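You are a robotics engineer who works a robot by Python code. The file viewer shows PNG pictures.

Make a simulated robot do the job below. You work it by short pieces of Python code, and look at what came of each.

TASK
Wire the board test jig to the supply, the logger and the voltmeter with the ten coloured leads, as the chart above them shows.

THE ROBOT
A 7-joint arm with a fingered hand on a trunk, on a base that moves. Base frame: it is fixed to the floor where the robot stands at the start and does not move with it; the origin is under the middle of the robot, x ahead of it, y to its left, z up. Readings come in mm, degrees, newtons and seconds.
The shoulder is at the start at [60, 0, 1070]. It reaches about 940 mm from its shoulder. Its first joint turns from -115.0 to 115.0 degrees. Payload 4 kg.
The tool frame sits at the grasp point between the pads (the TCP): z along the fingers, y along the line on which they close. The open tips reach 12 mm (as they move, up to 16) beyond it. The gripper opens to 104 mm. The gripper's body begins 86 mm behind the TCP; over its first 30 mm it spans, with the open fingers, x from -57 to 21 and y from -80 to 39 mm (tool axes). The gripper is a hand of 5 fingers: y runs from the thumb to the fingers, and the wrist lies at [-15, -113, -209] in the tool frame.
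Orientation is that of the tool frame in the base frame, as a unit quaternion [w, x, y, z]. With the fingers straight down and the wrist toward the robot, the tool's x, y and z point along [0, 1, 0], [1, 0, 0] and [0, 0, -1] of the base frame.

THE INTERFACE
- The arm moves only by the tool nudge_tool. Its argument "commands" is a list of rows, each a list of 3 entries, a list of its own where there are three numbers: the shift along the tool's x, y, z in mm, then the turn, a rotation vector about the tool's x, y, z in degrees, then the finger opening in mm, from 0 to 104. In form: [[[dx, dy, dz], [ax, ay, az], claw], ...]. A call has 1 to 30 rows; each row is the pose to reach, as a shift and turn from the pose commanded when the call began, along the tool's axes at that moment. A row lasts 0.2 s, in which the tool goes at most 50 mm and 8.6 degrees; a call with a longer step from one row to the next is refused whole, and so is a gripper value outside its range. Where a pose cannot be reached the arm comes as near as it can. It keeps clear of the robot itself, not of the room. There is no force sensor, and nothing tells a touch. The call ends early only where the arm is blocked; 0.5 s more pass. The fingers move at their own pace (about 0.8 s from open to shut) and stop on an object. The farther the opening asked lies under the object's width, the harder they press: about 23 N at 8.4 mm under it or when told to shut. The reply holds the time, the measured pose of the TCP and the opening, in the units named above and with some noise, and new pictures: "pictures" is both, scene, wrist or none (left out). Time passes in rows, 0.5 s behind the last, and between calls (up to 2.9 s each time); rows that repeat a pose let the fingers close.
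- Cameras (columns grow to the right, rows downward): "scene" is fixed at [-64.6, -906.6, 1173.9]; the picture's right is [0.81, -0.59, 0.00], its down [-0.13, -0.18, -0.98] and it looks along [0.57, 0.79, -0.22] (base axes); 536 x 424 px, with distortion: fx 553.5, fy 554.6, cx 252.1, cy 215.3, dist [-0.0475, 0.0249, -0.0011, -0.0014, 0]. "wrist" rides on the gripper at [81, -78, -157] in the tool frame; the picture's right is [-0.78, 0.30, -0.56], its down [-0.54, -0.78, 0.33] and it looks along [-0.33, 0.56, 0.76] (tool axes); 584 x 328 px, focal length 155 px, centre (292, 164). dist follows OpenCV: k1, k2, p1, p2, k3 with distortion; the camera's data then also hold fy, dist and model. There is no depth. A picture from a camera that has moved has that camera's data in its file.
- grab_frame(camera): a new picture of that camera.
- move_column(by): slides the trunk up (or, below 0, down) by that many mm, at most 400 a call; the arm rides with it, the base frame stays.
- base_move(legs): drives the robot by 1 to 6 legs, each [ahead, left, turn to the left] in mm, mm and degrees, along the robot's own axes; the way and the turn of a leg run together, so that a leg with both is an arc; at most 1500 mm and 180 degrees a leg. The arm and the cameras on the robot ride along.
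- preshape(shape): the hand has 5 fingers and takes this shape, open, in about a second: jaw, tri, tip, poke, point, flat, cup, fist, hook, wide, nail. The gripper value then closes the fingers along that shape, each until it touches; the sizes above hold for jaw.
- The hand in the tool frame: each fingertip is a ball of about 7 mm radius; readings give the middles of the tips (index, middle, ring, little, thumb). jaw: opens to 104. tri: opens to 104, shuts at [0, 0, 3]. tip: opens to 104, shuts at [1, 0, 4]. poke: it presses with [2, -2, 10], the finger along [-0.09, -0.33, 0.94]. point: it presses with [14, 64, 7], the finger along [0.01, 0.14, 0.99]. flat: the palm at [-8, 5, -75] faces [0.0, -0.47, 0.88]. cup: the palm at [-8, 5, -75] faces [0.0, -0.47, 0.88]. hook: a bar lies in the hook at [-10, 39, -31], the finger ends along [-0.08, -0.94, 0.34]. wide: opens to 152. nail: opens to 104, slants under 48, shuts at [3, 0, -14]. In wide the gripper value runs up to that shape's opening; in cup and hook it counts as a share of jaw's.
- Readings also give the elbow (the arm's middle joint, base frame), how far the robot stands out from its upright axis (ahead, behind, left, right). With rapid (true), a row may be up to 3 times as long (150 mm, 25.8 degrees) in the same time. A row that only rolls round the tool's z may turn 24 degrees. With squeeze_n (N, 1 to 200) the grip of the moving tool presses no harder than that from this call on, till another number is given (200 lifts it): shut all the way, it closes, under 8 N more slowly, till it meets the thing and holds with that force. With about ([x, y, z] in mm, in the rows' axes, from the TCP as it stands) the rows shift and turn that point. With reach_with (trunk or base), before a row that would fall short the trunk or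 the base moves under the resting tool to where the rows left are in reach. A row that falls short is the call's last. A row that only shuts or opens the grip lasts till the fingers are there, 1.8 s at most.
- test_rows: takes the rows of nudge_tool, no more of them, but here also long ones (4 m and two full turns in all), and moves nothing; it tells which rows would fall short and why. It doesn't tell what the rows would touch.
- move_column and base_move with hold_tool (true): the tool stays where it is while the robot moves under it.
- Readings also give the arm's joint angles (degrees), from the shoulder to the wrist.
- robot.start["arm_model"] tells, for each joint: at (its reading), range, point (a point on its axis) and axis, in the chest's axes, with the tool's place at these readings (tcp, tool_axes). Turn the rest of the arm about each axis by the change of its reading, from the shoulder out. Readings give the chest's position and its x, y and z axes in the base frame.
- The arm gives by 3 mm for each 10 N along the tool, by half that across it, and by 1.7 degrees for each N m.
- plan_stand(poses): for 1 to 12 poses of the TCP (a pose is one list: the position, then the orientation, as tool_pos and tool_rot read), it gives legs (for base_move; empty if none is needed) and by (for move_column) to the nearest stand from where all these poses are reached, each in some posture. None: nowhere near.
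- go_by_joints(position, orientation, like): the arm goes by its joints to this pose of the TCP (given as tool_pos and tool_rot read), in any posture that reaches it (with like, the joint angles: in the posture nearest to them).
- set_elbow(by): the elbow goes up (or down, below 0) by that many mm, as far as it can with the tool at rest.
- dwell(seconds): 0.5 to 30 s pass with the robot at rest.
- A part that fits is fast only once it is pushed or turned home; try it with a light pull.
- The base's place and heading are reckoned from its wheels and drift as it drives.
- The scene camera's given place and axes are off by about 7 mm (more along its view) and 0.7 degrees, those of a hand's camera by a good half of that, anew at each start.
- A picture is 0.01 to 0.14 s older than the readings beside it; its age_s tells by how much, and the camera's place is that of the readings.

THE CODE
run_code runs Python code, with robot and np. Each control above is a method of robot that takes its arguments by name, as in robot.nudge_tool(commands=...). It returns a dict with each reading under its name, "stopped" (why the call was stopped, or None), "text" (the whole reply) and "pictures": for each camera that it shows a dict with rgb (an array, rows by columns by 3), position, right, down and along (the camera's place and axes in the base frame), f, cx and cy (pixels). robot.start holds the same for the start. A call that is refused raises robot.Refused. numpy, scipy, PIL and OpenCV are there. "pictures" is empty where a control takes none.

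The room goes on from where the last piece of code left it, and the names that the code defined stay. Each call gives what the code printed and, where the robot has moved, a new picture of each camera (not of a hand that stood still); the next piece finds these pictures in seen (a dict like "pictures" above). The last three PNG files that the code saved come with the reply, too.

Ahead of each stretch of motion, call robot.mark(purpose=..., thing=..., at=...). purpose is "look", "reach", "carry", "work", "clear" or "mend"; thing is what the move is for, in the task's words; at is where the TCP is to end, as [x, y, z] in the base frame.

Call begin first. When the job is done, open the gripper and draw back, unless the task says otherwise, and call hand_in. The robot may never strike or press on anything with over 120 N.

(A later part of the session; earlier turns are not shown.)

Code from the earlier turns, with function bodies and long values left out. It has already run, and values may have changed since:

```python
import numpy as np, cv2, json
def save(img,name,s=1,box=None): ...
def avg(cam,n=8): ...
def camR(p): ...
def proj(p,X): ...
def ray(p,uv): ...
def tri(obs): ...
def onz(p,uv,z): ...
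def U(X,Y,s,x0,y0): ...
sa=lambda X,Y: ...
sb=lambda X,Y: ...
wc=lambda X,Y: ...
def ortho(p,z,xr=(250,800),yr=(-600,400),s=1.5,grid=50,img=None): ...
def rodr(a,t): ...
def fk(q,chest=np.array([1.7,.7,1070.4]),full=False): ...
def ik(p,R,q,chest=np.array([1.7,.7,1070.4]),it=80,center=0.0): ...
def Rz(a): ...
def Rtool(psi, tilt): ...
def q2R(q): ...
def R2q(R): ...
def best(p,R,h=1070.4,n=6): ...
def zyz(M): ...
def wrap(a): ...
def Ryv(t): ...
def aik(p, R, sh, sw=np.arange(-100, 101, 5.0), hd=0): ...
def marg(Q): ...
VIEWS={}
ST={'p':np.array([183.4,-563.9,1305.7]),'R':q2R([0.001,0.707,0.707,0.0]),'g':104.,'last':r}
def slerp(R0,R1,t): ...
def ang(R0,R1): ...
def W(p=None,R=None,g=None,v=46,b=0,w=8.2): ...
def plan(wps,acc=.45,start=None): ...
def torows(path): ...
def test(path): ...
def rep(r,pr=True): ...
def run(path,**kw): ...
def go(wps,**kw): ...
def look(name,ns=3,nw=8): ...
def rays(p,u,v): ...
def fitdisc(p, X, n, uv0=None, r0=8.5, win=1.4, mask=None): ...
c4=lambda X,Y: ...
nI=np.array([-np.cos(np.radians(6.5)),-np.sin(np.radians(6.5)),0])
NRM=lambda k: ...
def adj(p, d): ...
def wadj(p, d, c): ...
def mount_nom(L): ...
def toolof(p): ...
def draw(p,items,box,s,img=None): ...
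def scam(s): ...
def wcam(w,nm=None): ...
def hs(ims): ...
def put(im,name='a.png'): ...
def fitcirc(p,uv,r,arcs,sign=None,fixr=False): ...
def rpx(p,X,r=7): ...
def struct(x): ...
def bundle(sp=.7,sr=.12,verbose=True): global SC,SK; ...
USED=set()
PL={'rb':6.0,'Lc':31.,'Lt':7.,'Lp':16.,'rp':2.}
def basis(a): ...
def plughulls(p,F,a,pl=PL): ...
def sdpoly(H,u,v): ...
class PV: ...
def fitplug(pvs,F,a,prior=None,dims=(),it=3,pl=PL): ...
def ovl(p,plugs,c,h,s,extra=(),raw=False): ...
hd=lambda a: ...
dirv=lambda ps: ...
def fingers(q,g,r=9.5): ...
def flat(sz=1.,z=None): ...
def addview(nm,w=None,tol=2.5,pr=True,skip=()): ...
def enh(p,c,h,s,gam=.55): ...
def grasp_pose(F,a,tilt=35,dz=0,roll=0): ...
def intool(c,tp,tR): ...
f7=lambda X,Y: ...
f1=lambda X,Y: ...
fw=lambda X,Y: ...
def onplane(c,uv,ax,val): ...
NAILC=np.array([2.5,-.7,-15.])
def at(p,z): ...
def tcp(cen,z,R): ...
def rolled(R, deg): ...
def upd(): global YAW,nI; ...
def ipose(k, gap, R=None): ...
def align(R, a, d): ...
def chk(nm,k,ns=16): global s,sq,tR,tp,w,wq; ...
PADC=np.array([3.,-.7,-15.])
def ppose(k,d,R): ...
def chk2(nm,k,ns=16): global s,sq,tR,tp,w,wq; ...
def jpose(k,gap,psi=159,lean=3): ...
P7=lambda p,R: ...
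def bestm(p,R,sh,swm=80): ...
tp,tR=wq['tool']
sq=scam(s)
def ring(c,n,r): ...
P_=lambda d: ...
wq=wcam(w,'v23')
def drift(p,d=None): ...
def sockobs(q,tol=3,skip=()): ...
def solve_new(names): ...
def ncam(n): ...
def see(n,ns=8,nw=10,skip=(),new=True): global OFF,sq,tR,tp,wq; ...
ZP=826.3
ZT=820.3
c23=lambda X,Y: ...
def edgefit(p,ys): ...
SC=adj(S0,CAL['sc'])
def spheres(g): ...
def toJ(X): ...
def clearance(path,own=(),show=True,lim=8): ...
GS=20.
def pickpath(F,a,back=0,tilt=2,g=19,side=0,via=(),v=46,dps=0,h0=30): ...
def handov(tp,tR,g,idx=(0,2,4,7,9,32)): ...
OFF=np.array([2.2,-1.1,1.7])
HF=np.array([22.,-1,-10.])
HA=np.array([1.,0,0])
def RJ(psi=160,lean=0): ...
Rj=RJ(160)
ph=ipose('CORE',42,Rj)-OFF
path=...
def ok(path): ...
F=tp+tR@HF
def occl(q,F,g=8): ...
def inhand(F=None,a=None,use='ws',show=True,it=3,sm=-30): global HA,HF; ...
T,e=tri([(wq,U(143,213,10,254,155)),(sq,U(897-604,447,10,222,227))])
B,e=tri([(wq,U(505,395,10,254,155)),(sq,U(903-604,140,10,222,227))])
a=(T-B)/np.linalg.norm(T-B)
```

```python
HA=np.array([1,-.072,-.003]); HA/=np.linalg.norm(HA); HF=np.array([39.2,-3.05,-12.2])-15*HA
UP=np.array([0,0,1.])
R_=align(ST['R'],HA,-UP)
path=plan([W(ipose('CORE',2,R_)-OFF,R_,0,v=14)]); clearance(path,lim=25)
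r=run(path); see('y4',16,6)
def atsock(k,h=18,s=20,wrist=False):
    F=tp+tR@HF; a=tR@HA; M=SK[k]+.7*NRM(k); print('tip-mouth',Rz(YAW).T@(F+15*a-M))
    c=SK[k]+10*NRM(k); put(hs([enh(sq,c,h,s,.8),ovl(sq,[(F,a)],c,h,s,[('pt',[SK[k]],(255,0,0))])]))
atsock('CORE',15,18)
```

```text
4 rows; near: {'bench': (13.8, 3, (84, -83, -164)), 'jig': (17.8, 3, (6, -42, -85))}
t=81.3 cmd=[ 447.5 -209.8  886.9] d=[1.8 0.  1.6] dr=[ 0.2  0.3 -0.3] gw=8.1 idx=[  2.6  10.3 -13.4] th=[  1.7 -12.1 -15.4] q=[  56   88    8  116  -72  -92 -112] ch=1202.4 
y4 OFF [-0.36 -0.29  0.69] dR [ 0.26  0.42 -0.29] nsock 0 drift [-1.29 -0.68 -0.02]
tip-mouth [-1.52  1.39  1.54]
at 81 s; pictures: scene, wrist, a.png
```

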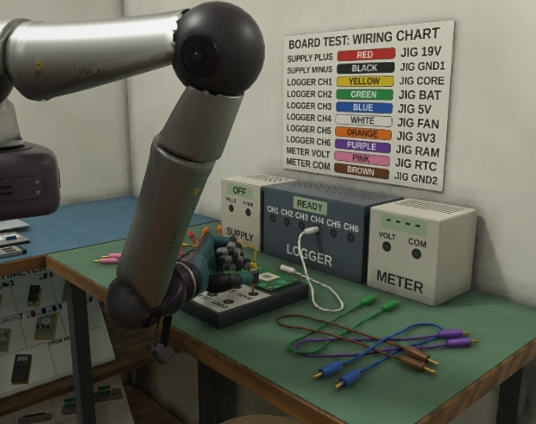

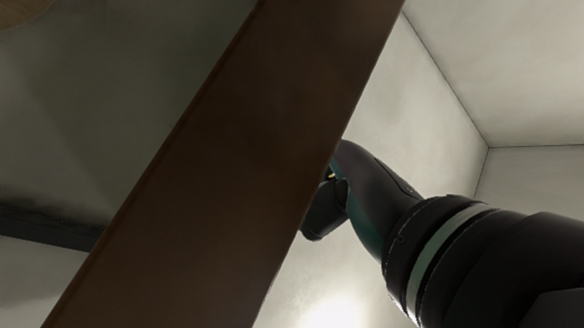

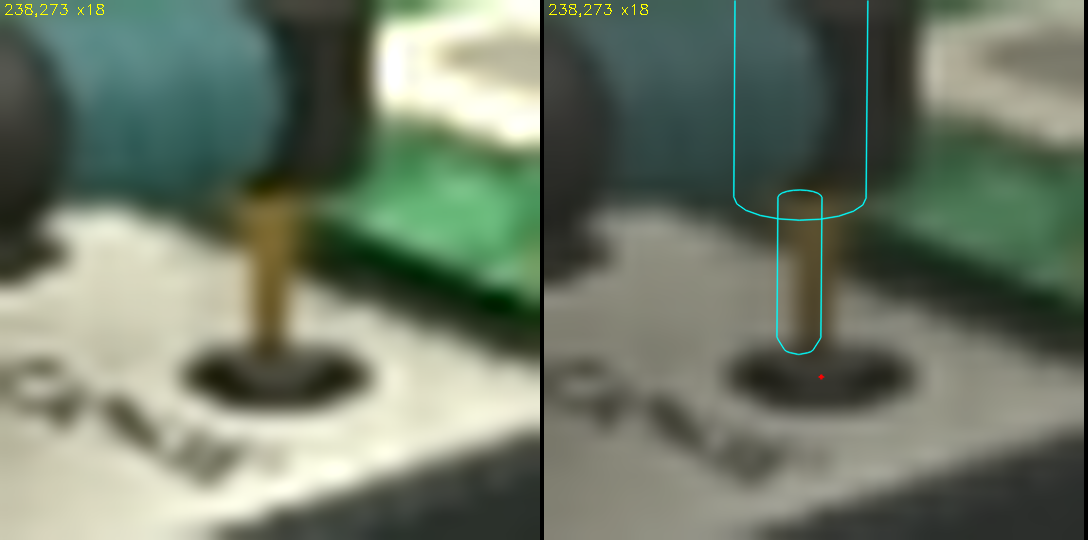

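```python
def scright(X):
    d=X-SC['position']; return dirv(hd(d)-90)
robot.mark(purpose='work',thing='yellow lead plug into jig CORE',at=[float(v) for v in ipose('CORE',-15,R_)])
p0=ST['p']+.6*scright(SK['CORE'])
r=run([(p0-UP*.5,R_,0.),(p0-UP*3,R_,0.),(p0-UP*6,R_,0.),(p0-UP*9,R_,0.),(p0-UP*11,R_,0.)])
see('y5',16,4); atsock('CORE',20,14)
```

```text
t=82.7 cmd=[ 448.  -210.2  875.9] d=[1.6 0.2 1.1] dr=[ 0.3  0.5 -0.2] gw=8.1 idx=[  2.6  10.3 -13.4] th=[  1.7 -12.1 -15.4] q=[  56   90    8  114  -72  -92 -112] ch=1202.4 
y5 OFF [-0.54  0.    0.41] dR [ 0.21  0.62 -0.34] nsock 0 drift [-1.29 -0.68 -0.02]
tip-mouth [-1.35  1.28 -9.71]
at 83 s; pictures: scene, wrist, a.png
```

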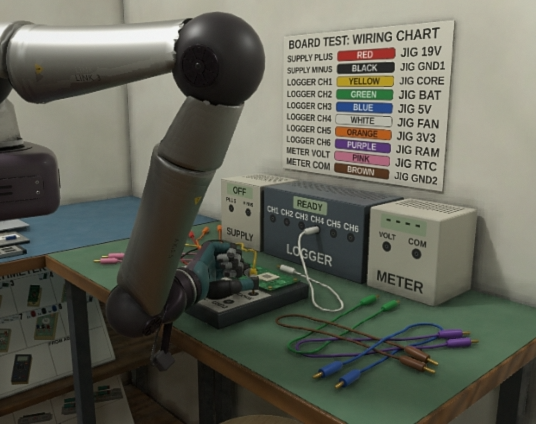

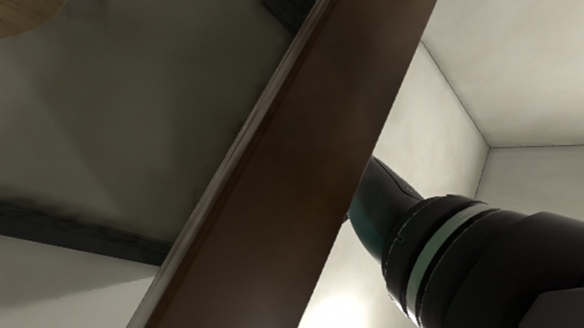

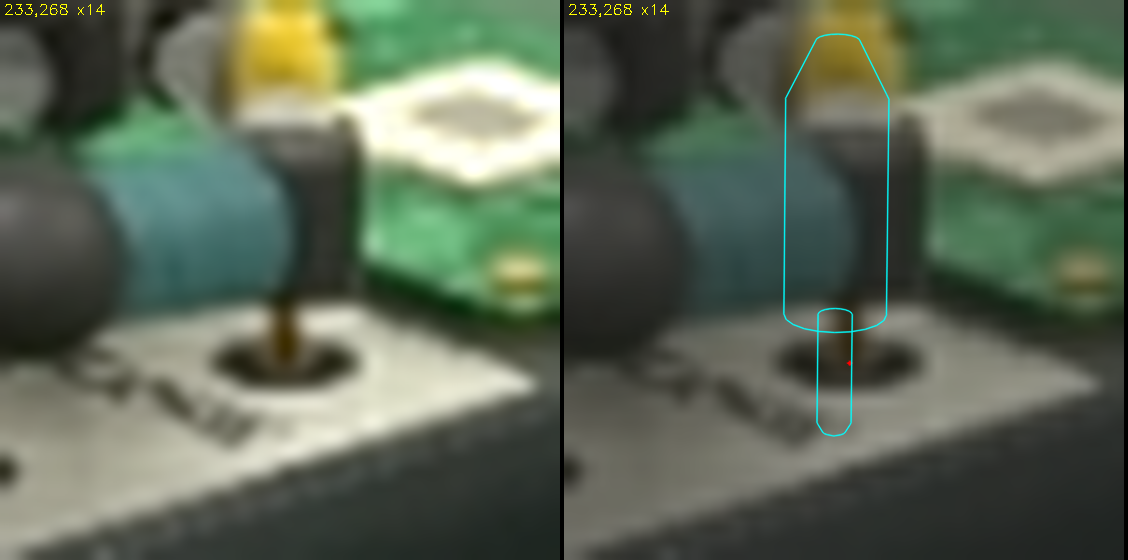

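```python
s4=scam(VIEWS['y4'][0]); c=SK['CORE']+30*UP
marks=[('pt',[SK['CORE']+UP*h for h in (0,10,20,30,40,50,60)],(255,0,0))]
put(hs([ovl(s4,[],c,(18,30),13,marks),ovl(sq,[],c,(18,30),13,marks),ovl(scam(VIEWS['y3'][0]),[],c+40*UP,(18,30),13,[('pt',[SK['CORE']+UP*h for h in range(40,101,10)],(255,0,0))])]))
```

```text
at 83 s; pictures: a.png
```

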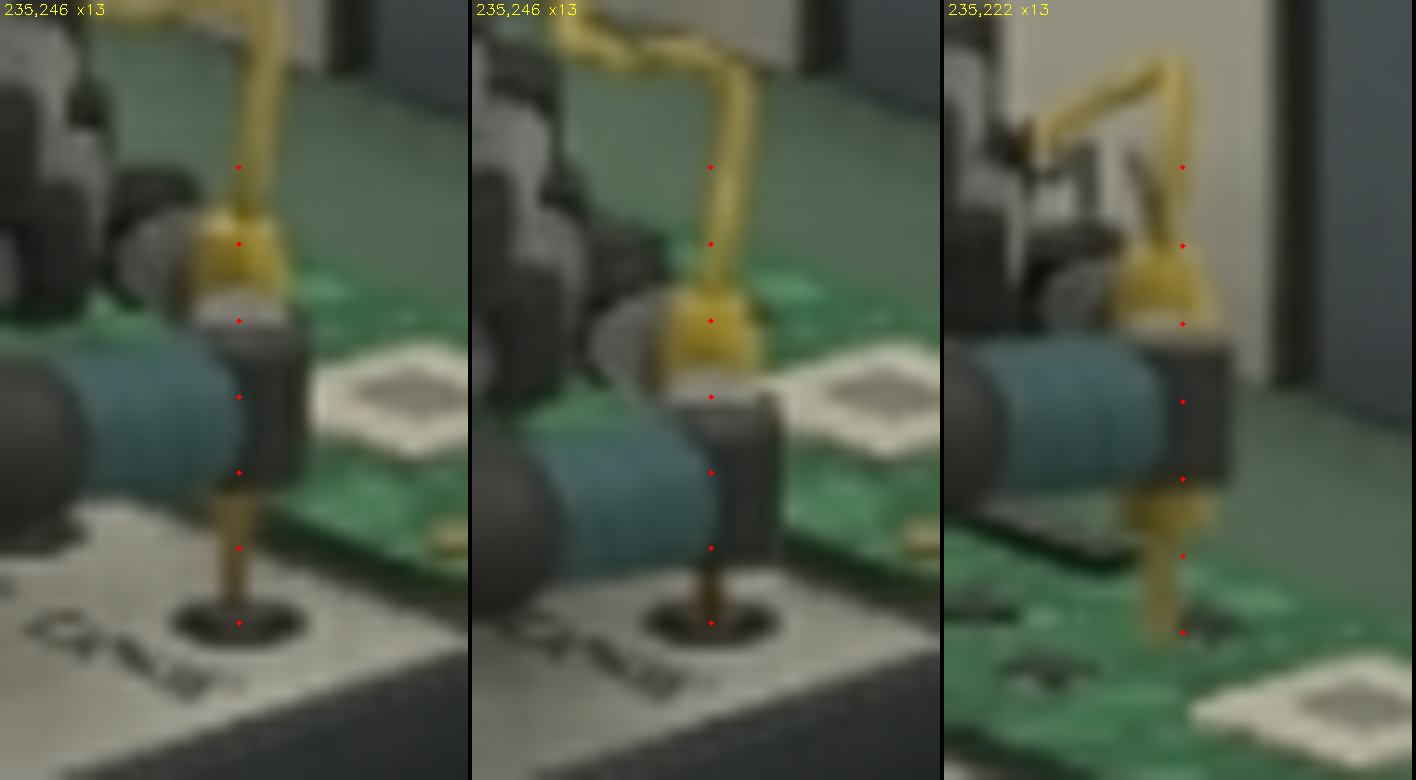

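```python
def press(k,depth,d_end=34.5,gopen=16):
    # the pin is 'depth' mm in; pads go behind the shoulder and push
    n=NRM(k); R=ST['R']; p0=ST['p']; Fh=15-depth
    P=lambda d:p0+R@(HF-PADC)+n*(d-Fh)
    d0=Fh+41.5; dn=Fh+(HF-PADC)@HA
    rows=[(p0,R,gopen),(P(dn+(d0-dn)*.45),R,gopen),(P(d0),R,gopen),(P(d0),R,0.)]
    n_=int(np.ceil((d0-d_end)/3.2))
    rows+=[(P(d),R,0.) for d in np.linspace(d0,d_end,n_+1)[1:]]
    run(rows,squeeze_n=20); return P
def homeview(k,h=18,s=14):
    M=SK[k]+.5*NRM(k); c=SK[k]+15*NRM(k); return ovl(sq,[(M,-NRM(k))],c,h,s)
PP=press('CORE',7.3)
see('y6',16,4); print('pads above mouth',(tp+tR@PADC-SK['CORE'])@UP-.7); put(hs([enh(sq,SK['CORE']+15*UP,20,14,.8),homeview('CORE',20)]))
```

```text
t=86.5 cmd=[ 450.8 -210.9  881.4] d=[ 2.1 -1.   5.5] dr=[ 0.3  0.3 -0.3] gw=0.1 idx=[  3.8   3.1 -13.9] th=[  2.3  -8.1 -15.8] q=[  56   89    9  116  -72  -91 -112] ch=1201.4 
y6 OFF [-0.75 -0.02  4.19] dR [ 0.4   0.4  -0.23] nsock 0 drift [-1.29 -0.68 -0.02]
pads above mouth 35.86909288123404
at 87 s; pictures: scene, wrist, a.png
```

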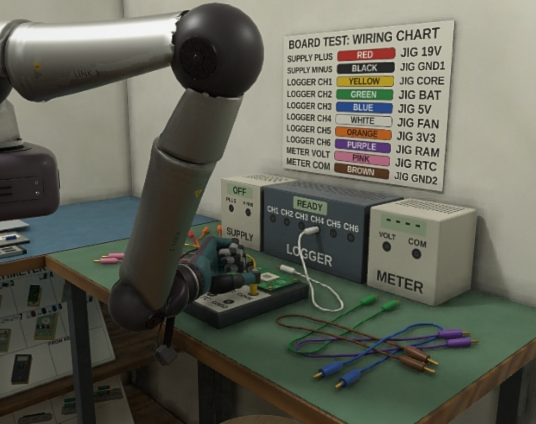

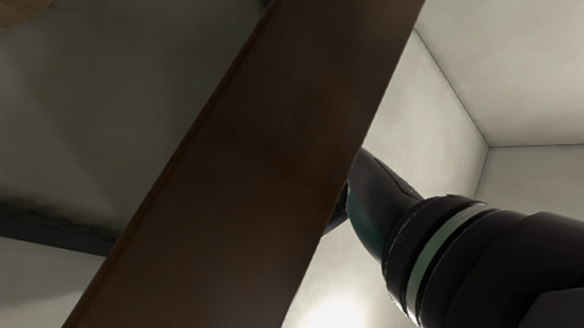

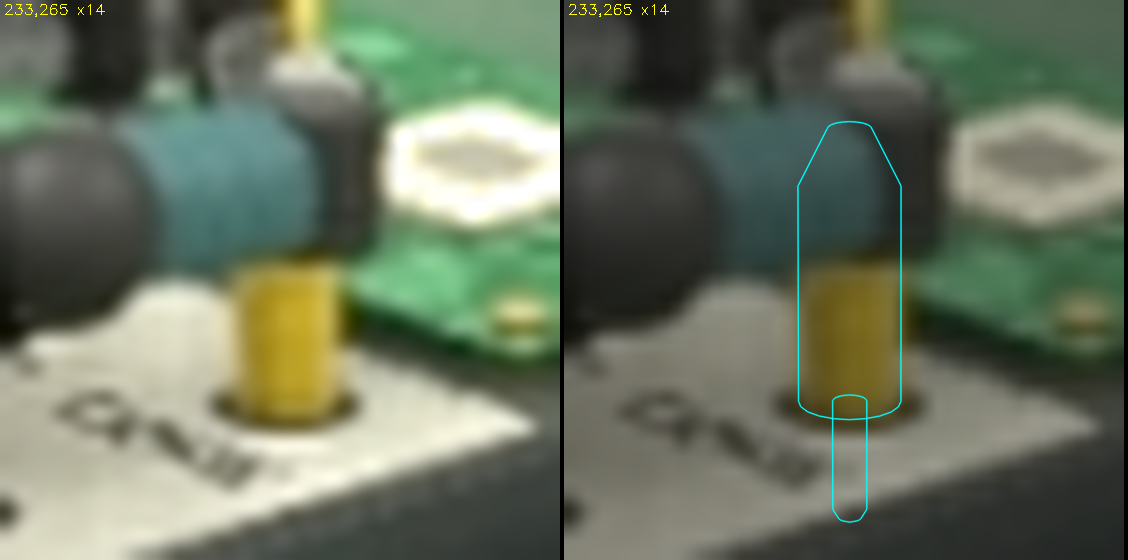

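```python
def leave(k,PP,wps):
    USED.add(k); R=ST['R']
    robot.mark(purpose='work',thing='plug in %s, light pull'%k,at=[float(v) for v in PP(43)])
    run([(PP(38.5),R,0.),(PP(43),R,0.)],squeeze_n=3)
    p0=ST['p']; n=NRM(k)
    path=[(p0,R,20.)]+plan([W(p0-R[:,2]*28+n*6,R,20,v=25,b=14)]+wps(p0-R[:,2]*28+n*6,R),start=dict(p=p0,R=R,g=20.))
    clearance(path[2:],lim=12); ok(path)
    robot.mark(purpose='clear',thing='plug in %s'%k,at=[float(v) for v in path[-1][0]])
    run(path,squeeze_n=200)
R1=Rtool(108,2); OFF=np.array([1.2,-1,1.3])
leave('CORE',PP,lambda p,R:[W(p+[0,5,60],slerp(R,R1,.05),20,b=40),W([450,-20,975],slerp(R,R1,.5),20,b=80),W([485,205,905],R1,19)])
see('y7',8,10)
put(homeview('CORE'),'b.png')
def wide(box=(120,60,380,300),s=5,plugs=()):
    im=draw(wq,[],box,s,(255*(wq['rgbf']/255)**.8).astype(np.uint8))
    for F,a in plugs:
        for Hh in plughulls(wq,F,a): cv2.polylines(im,[((Hh-box[:2])*s*16-8).astype(np.int32)],True,(0,255,255),1,cv2.LINE_AA,4)
    cv2.putText(im,f'{box[0]},{box[1]} x{s}',(3,14),0,.5,(255,255,0),1); return im
put(wide((150,80,390,300),4))
```

```text
t=87.6 cmd=[ 450.8 -210.9  889.9] d=[ 2.4 -0.6 -0.6] dr=[ 0.1  0.2 -0.2] gw=0.1 idx=[  3.8   3.1 -13.9] th=[  0.9 -10.6 -14.7] q=[  56   88    9  116  -72  -92 -112] ch=1200.1 
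15 rows; near: {}
would fall short: row 5, 6, 7, 8, 9, 10, 11, 12, 13, 14, 15, 16, 17 (row 5: the arm would meet the robot's body; short by 33.0 mm and 8.0 degrees; another posture of the arm reaches the last pose; with reach_with the robot looks for a place from which the rows are in reach)
fingertips at the last pose, as now bent (base frame): [[489.0, 208.0, 921.0], [487.0, 193.0, 960.0], [491.0, 176.0, 968.0], [493.0, 165.0, 972.0], [478.0, 201.0, 922.0]]
Traceback (most recent call last):
  File "code59", line 12, in <module>
    leave('CORE',PP,lambda p,R:[W(p+[0,5,60],slerp(R,R1,.05),20,b=40),W([450,-20,975],slerp(R,R1,.5),20,b=80),W([485,205,905],R1,19)])
    ~~~~~^^^^^^^^^^^^^^^^^^^^^^^^^^^^^^^^^^^^^^^^^^^^^^^^^^^^^^^^^^^^^^^^^^^^^^^^^^^^^^^^^^^^^^^^^^^^^^^^^^^^^^^^^^^^^^^^^^^^^^^^^^^^^
  File "code59", line 8, in leave
    clearance(path[2:],lim=12); ok(path)
                                ~~^^^^^^
  File "code53", line 4, in ok
    if not t.startswith('every row is in reach'): print(t); raise RuntimeError('reach')
                                                            ^^^^^^^^^^^^^^^^^^^^^^^^^^^
RuntimeError: reach
at 88 s; pictures: scene, wrist
```

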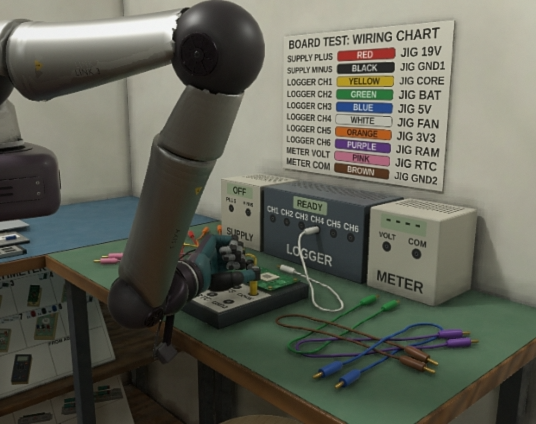

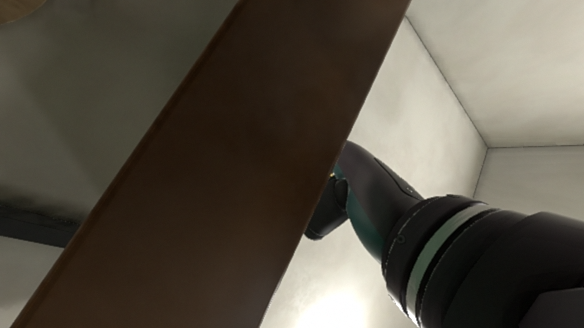

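```python
def first_ok(cands,lim=10):
    for i,path in enumerate(cands):
        t=test(path)
        if t.startswith('every row is in reach'):
            print('variant',i,end=' '); clearance(path,lim=lim); return path
        print(i,t[:170])
    raise RuntimeError('reach')
def jigout(target,gend=19):
    p0=ST['p']; R=ST['R']; st=dict(p=p0,R=R,g=20.); pt,Rt=target; out=[]
    for bk,up,fw,t1 in ((20,38,25,.25),(20,30,45,.25),(17,25,60,.2),(17,20,70,.3)):
        p1=p0-R[:,2]*bk+UP*4; p2=p1+UP*up; p3=p0+dirv(YAW)*fw+UP*80+(pt-p0)*[0,.25,0]
        out.append([(p0,R,20.)]+plan([W(p1,R,20,v=25,b=10),W(p2,slerp(R,Rt,.04),20,b=20),W(p3,slerp(R,Rt,t1+.1),20,b=60),W(at((p3+pt)/2,max(960,pt[2])),slerp(R,Rt,.7),20,b=80),W(pt,Rt,gend)],start=st))
    return out
path=first_ok(jigout((np.array([485,205,905.]),R1)))
robot.mark(purpose='reach',thing='second yellow plug',at=[485,205,905])
run(path,squeeze_n=200)
see('y7',8,10)
put(homeview('CORE'),'b.png')
def wide(box=(120,60,380,300),s=5,plugs=()):
    im=draw(wq,[],box,s,(255*(wq['rgbf']/255)**.8).astype(np.uint8))
    for F,a in plugs:
        for Hh in plughulls(wq,F,a): cv2.polylines(im,[((Hh-box[:2])*s*16-8).astype(np.int32)],True,(0,255,255),1,cv2.LINE_AA,4)
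    cv2.putText(im,f'{box[0]},{box[1]} x{s}',(3,14),0,.5,(255,255,0),1); return im
put(wide((150,80,390,300),4))
```

```text
variant 0 17 rows; near: {'CORE': (7.1, 0, (3, -19, -15))}
t=93.1 cmd=[485. 205. 905.] d=[ 3.6 -1.1  1. ] dr=[ 0.1  0.4 -0.2] gw=19.7 idx=[  3.7  17.7 -12.8] th=[  2.5 -18.6 -15.1] q=[ 16  93  78 107  46 -70 -95] ch=1202.3 
y7 OFF [ 2.12 -1.95  1.69] dR [ 0.16  0.3  -0.21] nsock 0 drift [-1.29 -0.68 -0.02]
at 93 s; pictures: scene, wrist, b.png, a.png
```

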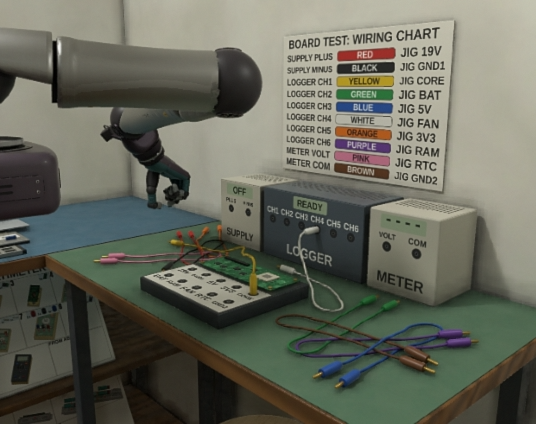

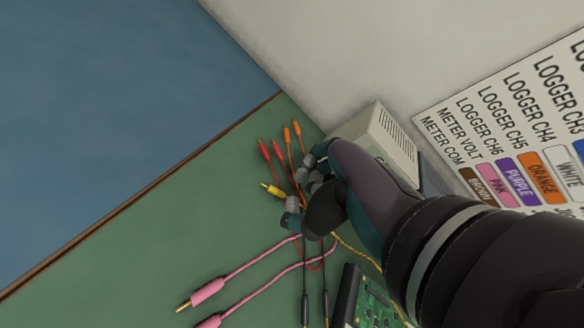

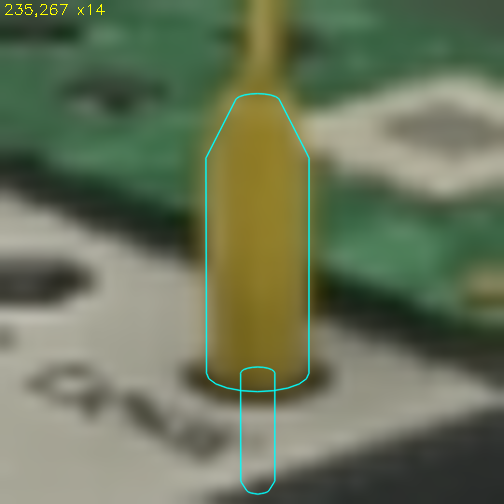

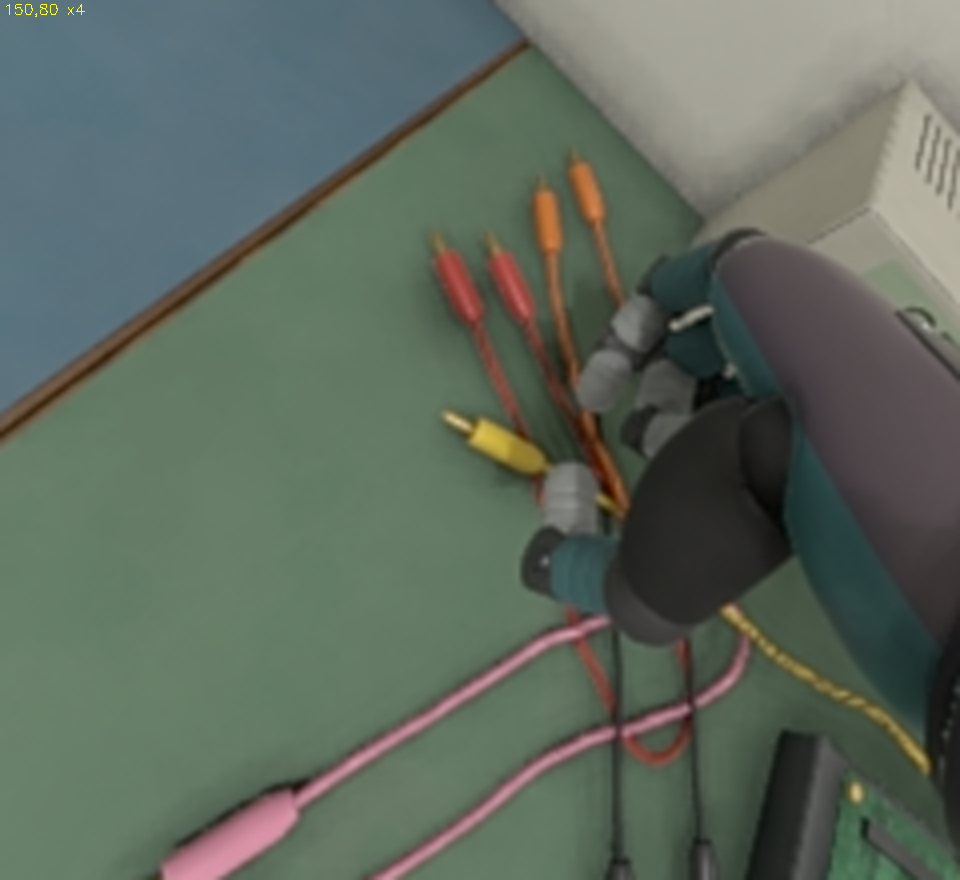

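```python
def findplug(f_,r_,box,s,z=None,fit=True,q=None,use_s=False,sz=.3):
    q=wq if q is None else q; z=ZP if z is None else z
    F=onz(q,U(*f_,s,*box),z); a=F-onz(q,U(*r_,s,*box),z); a/=np.linalg.norm(a)
    if fit:
        pv=[PV(q,F,a,occl(q,F,ST['g']))]+([PV(sq,F,a,occl(sq,F,ST['g']))] if use_s else [])
        o=fitplug(pv,F,a,(lambda F_,a_:np.array([a_[2]/.08,(F_[2]-z)/2])) if use_s else flat(sz,z),it=2); F,a=o[:2]; print('F',F,'hd',round(hd(a),1),'az',a[2].round(3),o[4])
    return F,a
Y2=findplug((475,432),(545,468),(150,80),4,use_s=True)
for nm,p in (('red',(500,375)),('red',(522,425)),('red',(540,490)),('redR',(570,410)),('or',(622,505))):
    X=onz(wq,U(*p,4,150,80),ZT+2); print(nm,X,'s',(X-Y2[0])@dirv(hd(Y2[1])),'y',(X-Y2[0])@dirv(hd(Y2[1])-90))
put(hs([ovl(wq,[Y2],Y2[0]-15*Y2[1],28,10),ovl(sq,[Y2],Y2[0]-15*Y2[1],28,10)]))
save(sq['rgb'],'b.png',5,(90,200,350,330))
```

```text
F [510.46 217.32 825.98] hd 106.7 az -0.09 [14.8, 11.3]
red [541.77 225.42 822.3 ] s -1.2260687944889954 y 32.3178834874037
red [531.69 201.66 822.3 ] s -21.09274374567595 y 15.834338348377646
red [515.04 175.67 822.3 ] s -41.2085272086496 y -7.574031163027379
redR [557.35 187.94 822.3 ] s -41.599394004205976 y 36.47964719367537
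or [541.33 137.45 822.3 ] s -85.36896932576573 y 6.638164183775492
at 93 s; pictures: a.png, b.png
```

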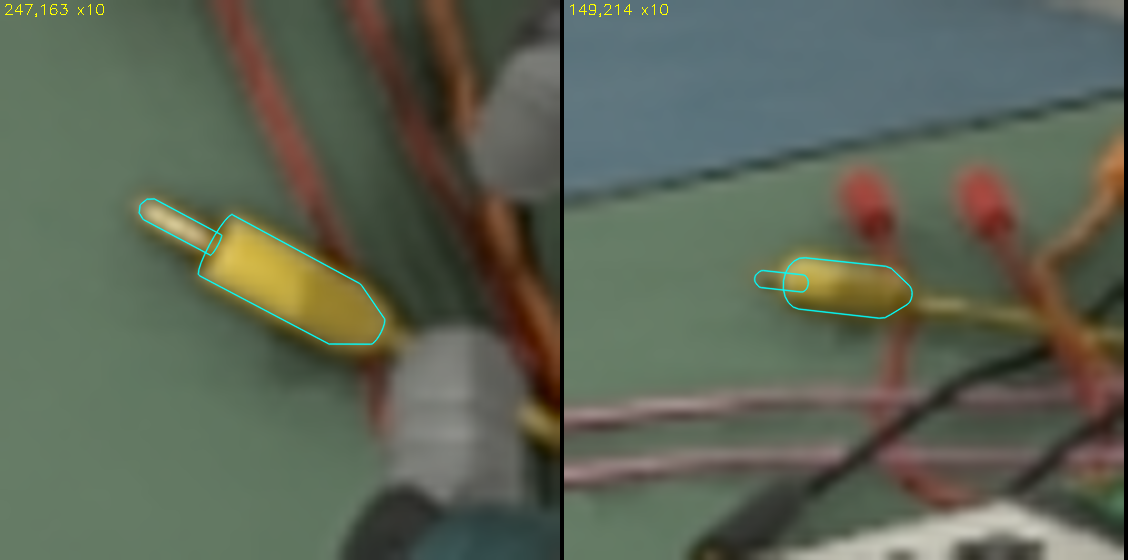

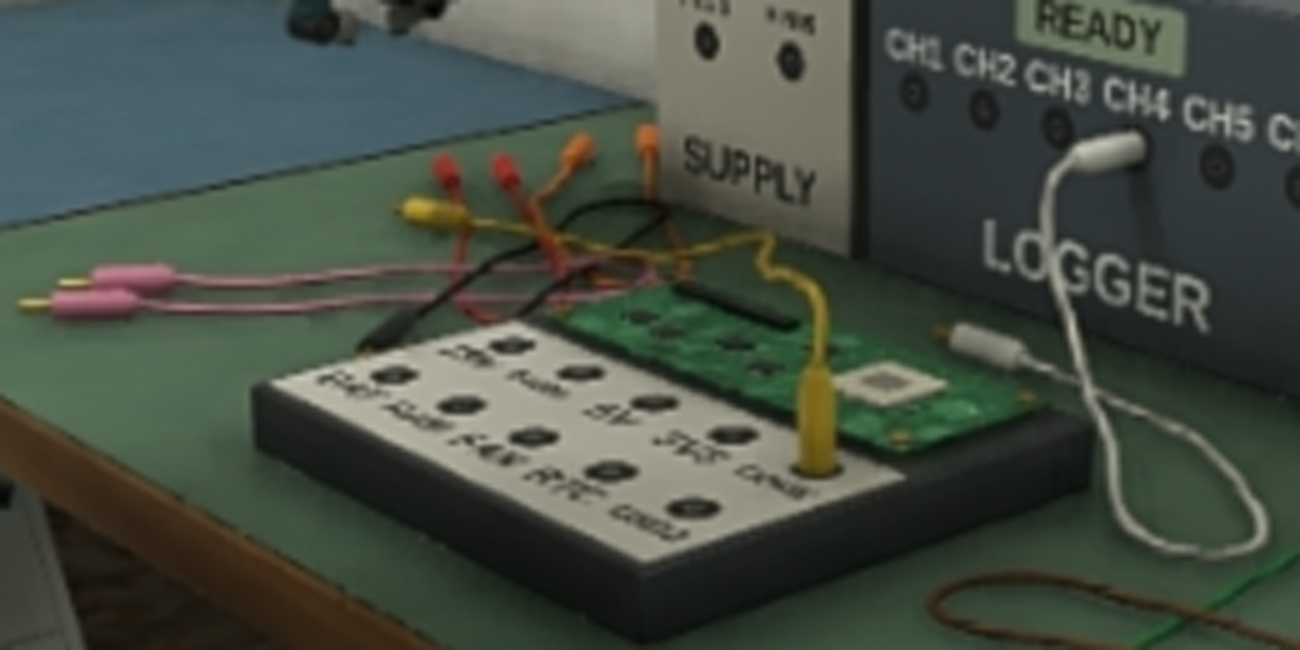

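```python
def pickpath(F,a,back=0,tilt=2,g=19,side=0,via=(),v=46,dps=0,h0=30,hs_=10.6,hend=7.4,gs=None):
    ps=hd(a); R=Rtool(ps+dps,tilt); a=dirv(ps); c=F-(gs or GS)*a+side*dirv(ps-90)
    T=lambda cen,h:at(cen,ZT+h)-R@NAILC-OFF
    cb=c-back*a
    w=list(via)+[W(T(cb,h0),R,g,b=10,v=v)]
    if back: w+=[W(T(cb,hs_+.4),R,g,v=10,b=2),W(T(c,hs_),R,g,v=8,b=1)]
    else: w+=[W(T(c,12),R,g,v=10,b=1)]
    w+=[W(T(c,hend),R,g,v=3)]
    return plan(w)
def grab(nm,lift=30):
    p=ST['p']; R=ST['R']
    run([(p,R,0.),(p,R,0.)],squeeze_n=5)
    go([W(p+[0,0,lift],None,0,v=9)])
    see(nm,6,10)
    global HF,HA
    HF=np.array([3.5+GS,-1,-11.]); HA=np.array([1.,0,0]); F=tp+tR@HF; a=tR@HA
    put(hs([ovl(wq,[(F,a)],F-10*a,30,9),ovl(sq,[(F,a)],F-10*a,30,9)]))
path=pickpath(*Y2,back=-14,tilt=0,hs_=8.8,gs=18); clearance(path); ok(path)
robot.mark(purpose='reach',thing='second yellow plug',at=[float(v) for v in path[-1][0]])
run(path); see('y8',4,8); print('tips above bench',(tp+tR@NAILC)[2]-ZT)
put(hs([ovl(wq,[Y2],Y2[0]-15*Y2[1],28,10),ovl(sq,[],Y2[0]-15*Y2[1],28,10)]))
```

```text
7 rows; near: {'bench': (-4.1, 6, (1, -35, -13))}
t=95.0 cmd=[514.9 199.8 811. ] d=[1.9 0.6 3.5] dr=[ 0.3  0.2 -0.2] gw=20.0 idx=[  3.8  17.1 -13.9] th=[  2.5 -18.6 -15.1] q=[ 13 101  70  97  37 -64 -94] ch=1201.5 
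y8 OFF [ 0.39 -0.04  3.61] dR [ 0.26  0.27 -0.11] nsock 2 drift [-1.29 -0.68 -0.02]
tips above bench 9.33805451526996
at 95 s; pictures: scene, wrist, a.png
```

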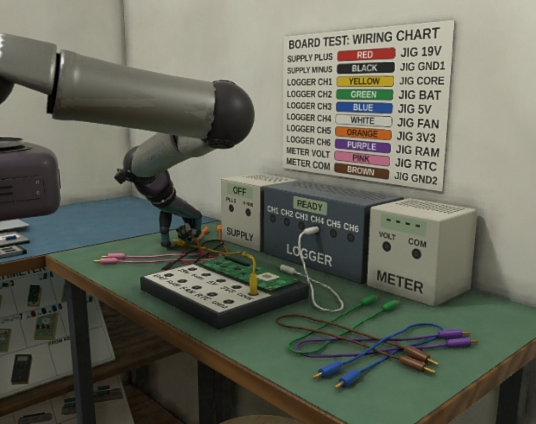

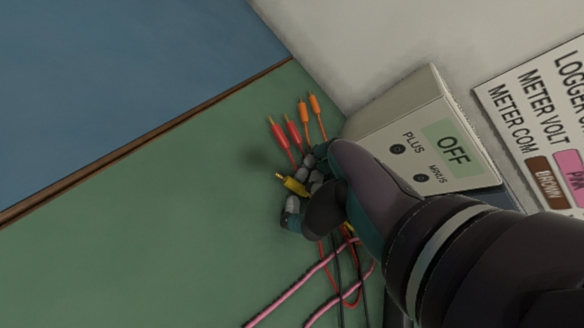

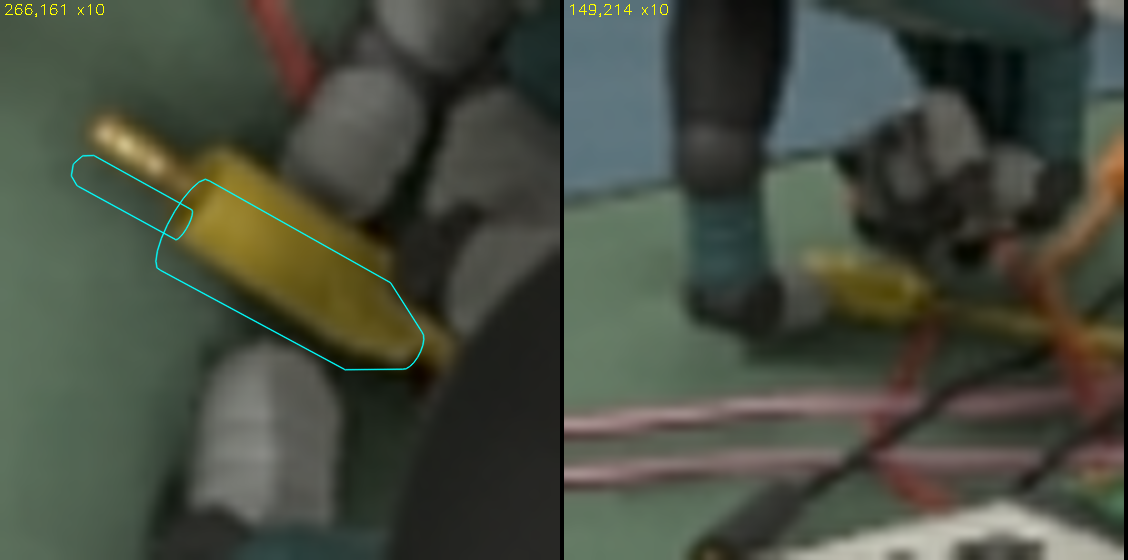

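```python
robot.mark(purpose='carry',thing='second yellow plug to logger CH1',at=[float(v) for v in SK['CH1']+40*nI])
GS=17; grab('y9'); GS=20
```

```text
t=97.0 cmd=[514.9 199.8 811. ] d=[ 0.9 -0.5  2.9] dr=[ 0.2  0.4 -0.2] gw=9.2 idx=[  2.3  10.5 -13.7] th=[  2.2 -11.8 -16.3] q=[ 14 101  70  97  37 -64 -94] ch=1201.4 
t=98.3 cmd=[514.9 199.8 841. ] d=[ 2.8 -1.4  1.5] dr=[ 0.2  0.4 -0.3] gw=9.0 idx=[  2.3  10.5 -13.7] th=[  2.2 -11.8 -16.3] q=[ 14  98  72  99  40 -66 -95] ch=1201.1 
y9 OFF [ 2.1  -1.92  2.2 ] dR [ 0.15  0.39 -0.23] nsock 0 drift [-1.29 -0.68 -0.02]
at 99 s; pictures: scene, wrist, a.png
```

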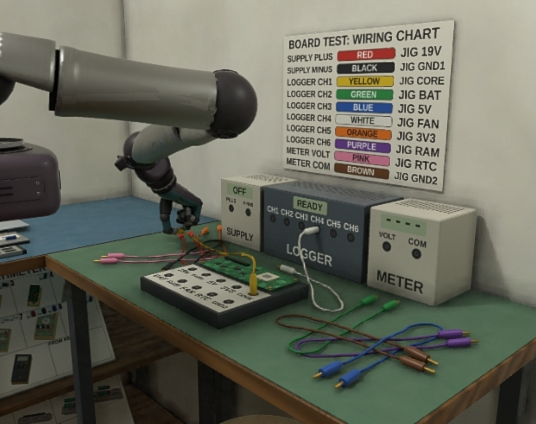

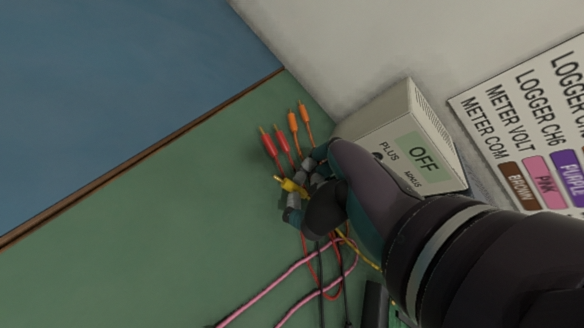

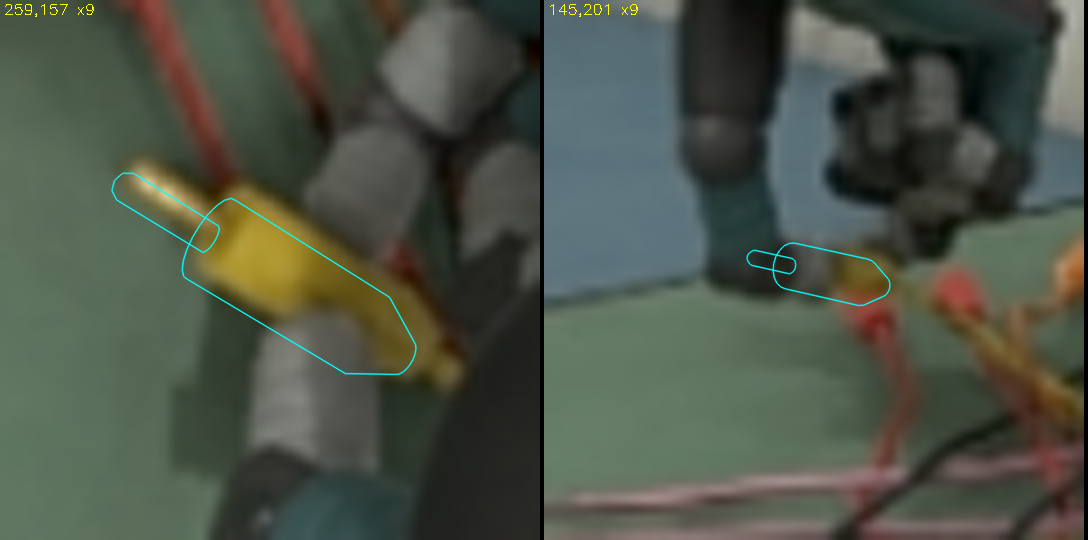

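```python
PL.update(Lc=27.5,Lt=7.)
def RIns(roll=20): return rolled(Rtool(YAW,0),roll)
HF=np.array([19.,-1,-13.]); OFF=np.array([1.5,-1.2,1.7])
Ri=RIns(20); ph=ipose('CH1',30,Ri)-OFF
path=first_ok([plan([W(ST['p']+[0,-20,50],slerp(ST['R'],Ri,.12),0,v=30,b=30),W([545,60,905],slerp(ST['R'],Ri,.65),0,v=40,b=60),W(ph,Ri,0,v=35)])])
run(path); see('y10',12,12); inhand()
```

```text
variant 0 15 rows; near: {}
t=102.3 cmd=[575.5  -5.2 891.5] d=[ 1.3 -1.6  1.9] dr=[ 0.   0.3 -0.1] gw=9.0 idx=[  2.3  10.5 -13.7] th=[  2.2 -11.8 -16.3] q=[   4   90   65   71   70 -116  -31] ch=1196.3 
y10 OFF [ 1.22 -1.72  0.99] dR [-0.17  0.34 -0.17] nsock 1 drift [-1.29 -0.68 -0.02]
HF [ 20.18   1.07 -14.69] HA [ 0.99  0.07 -0.07] tip [ 35.11   2.12 -15.79] sd [0.65 1.05 0.87 0.79 0.62] [8.8, 5.2]
at 111 s; pictures: scene, wrist, a.png
```

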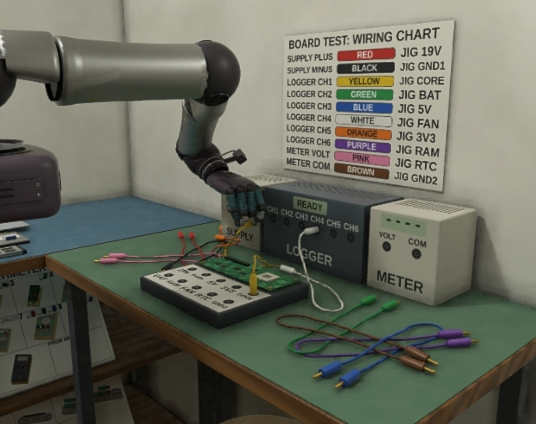

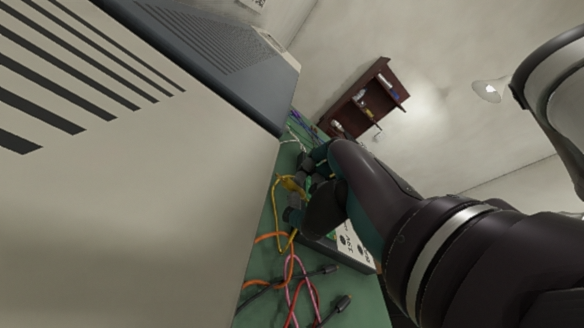

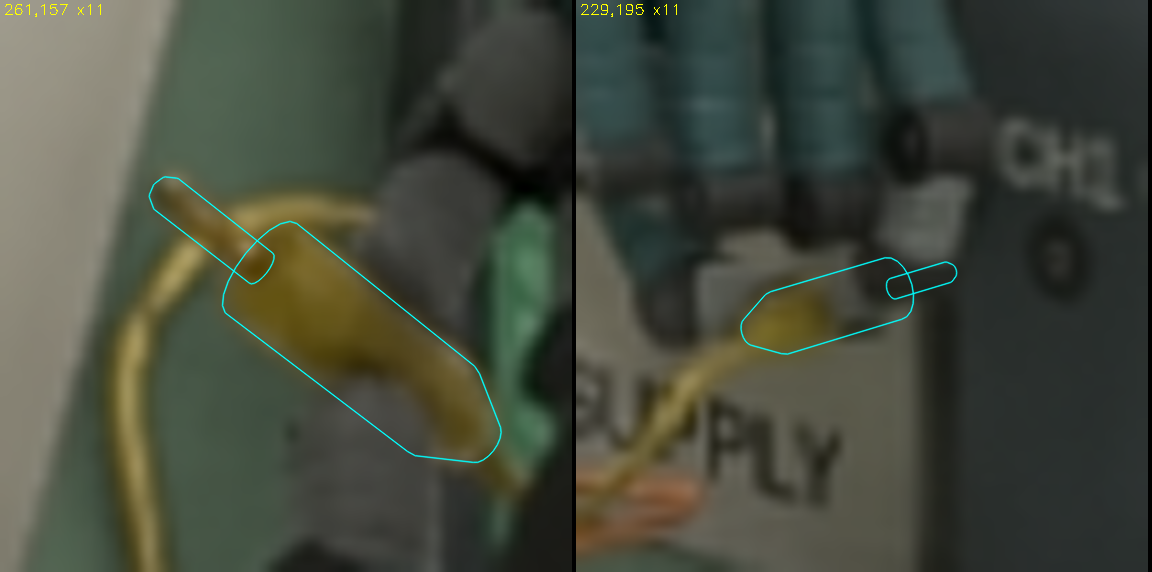

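```python
Ri=align(RIns(30),np.array([1,.04,-.05])/np.linalg.norm([1,.04,-.05]),-nI); ph=ipose('CH1',36,Ri)-OFF
path=first_ok([plan([W(ph,Ri,0)])],lim=15)
robot.mark(purpose='look',thing='second yellow plug before logger CH1',at=[float(v) for v in ph])
run(path); see('y11',8,8); inhand()
save(sq['rgb'],'b.png',5,(90,200,350,330))
```

```text
variant 0 4 rows; near: {'instr': (5.6, 3, (84, -83, -164))}
t=115.8 cmd=[568.   -6.5 891.5] d=[ 2.2 -1.   1.2] dr=[0.2 0.1 0.1] gw=9.0 idx=[  2.3  10.5 -13.7] th=[  2.2 -11.8 -16.3] q=[  -6   87   50   66   80 -115  -32] ch=1197.2 
y11 OFF [ 0.69 -1.31  1.44] dR [ 0.11  0.29 -0.02] nsock 0 drift [-1.29 -0.68 -0.02]
HF [ 12.22   0.66 -14.4 ] HA [ 0.97  0.15 -0.2 ] tip [ 26.72   2.95 -17.48] sd [0.57 1.07 0.63 0.81 0.46] [17.5, 8.1]
at 122 s; pictures: scene, wrist, a.png, b.png
```

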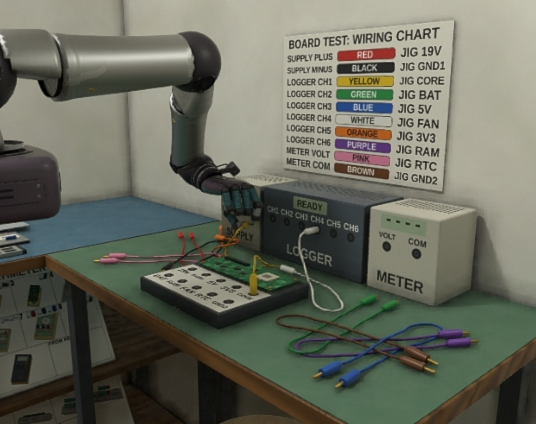

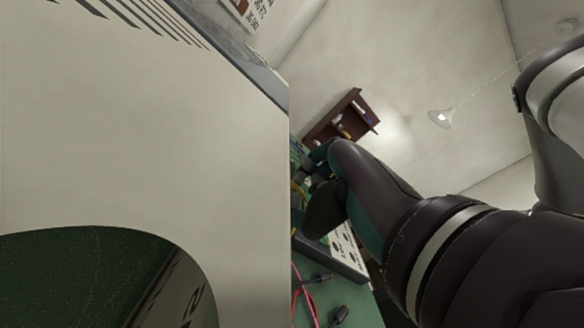

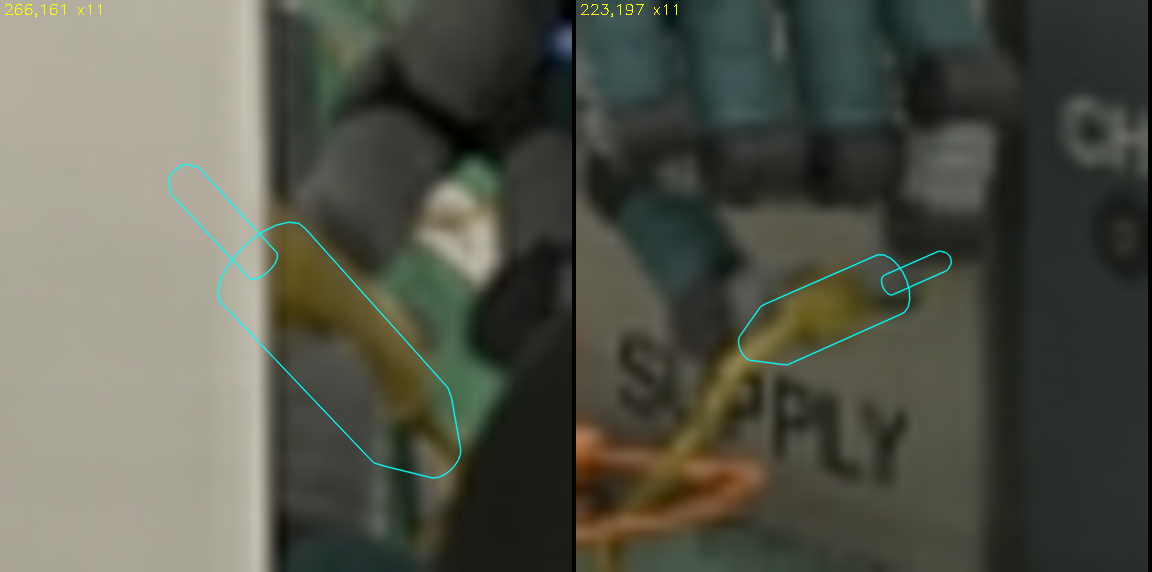

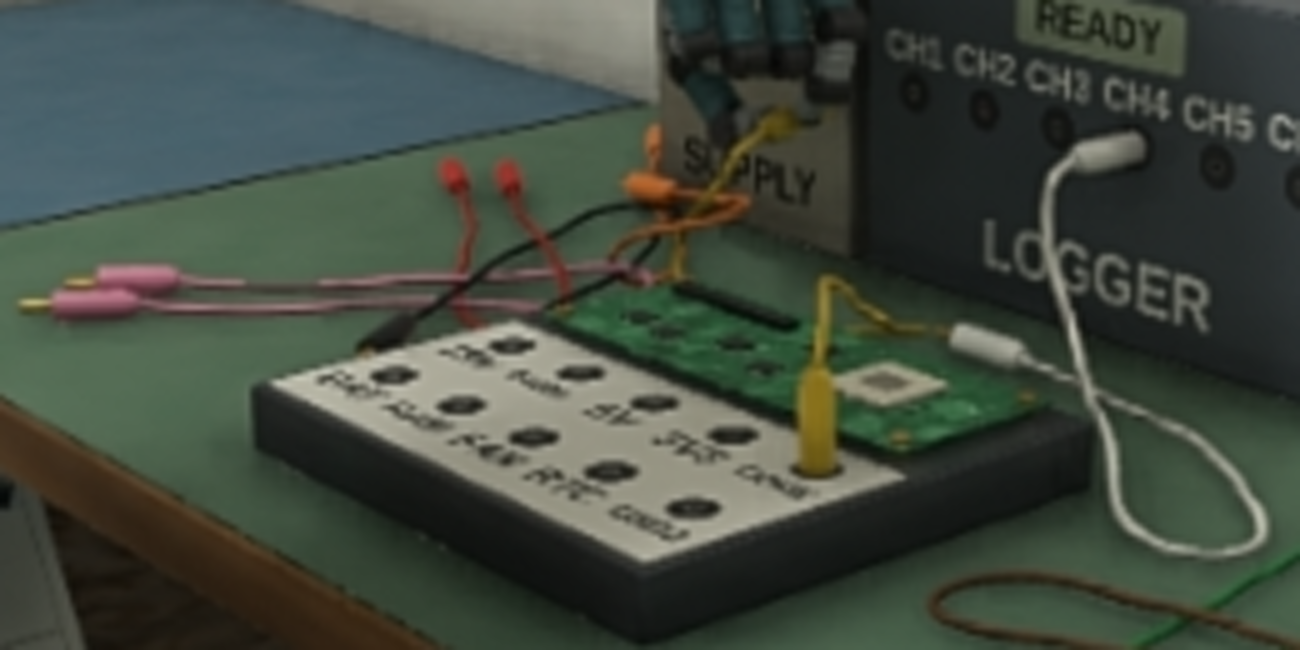

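```python
w10=ncam('y10')
put(hs([ortho(w10,ZT+3,(380,680),(-120,260),2.,50),ortho(sq,ZT+3,(380,680),(-120,260),2.,50)]))
```

```text
at 122 s; pictures: a.png
```

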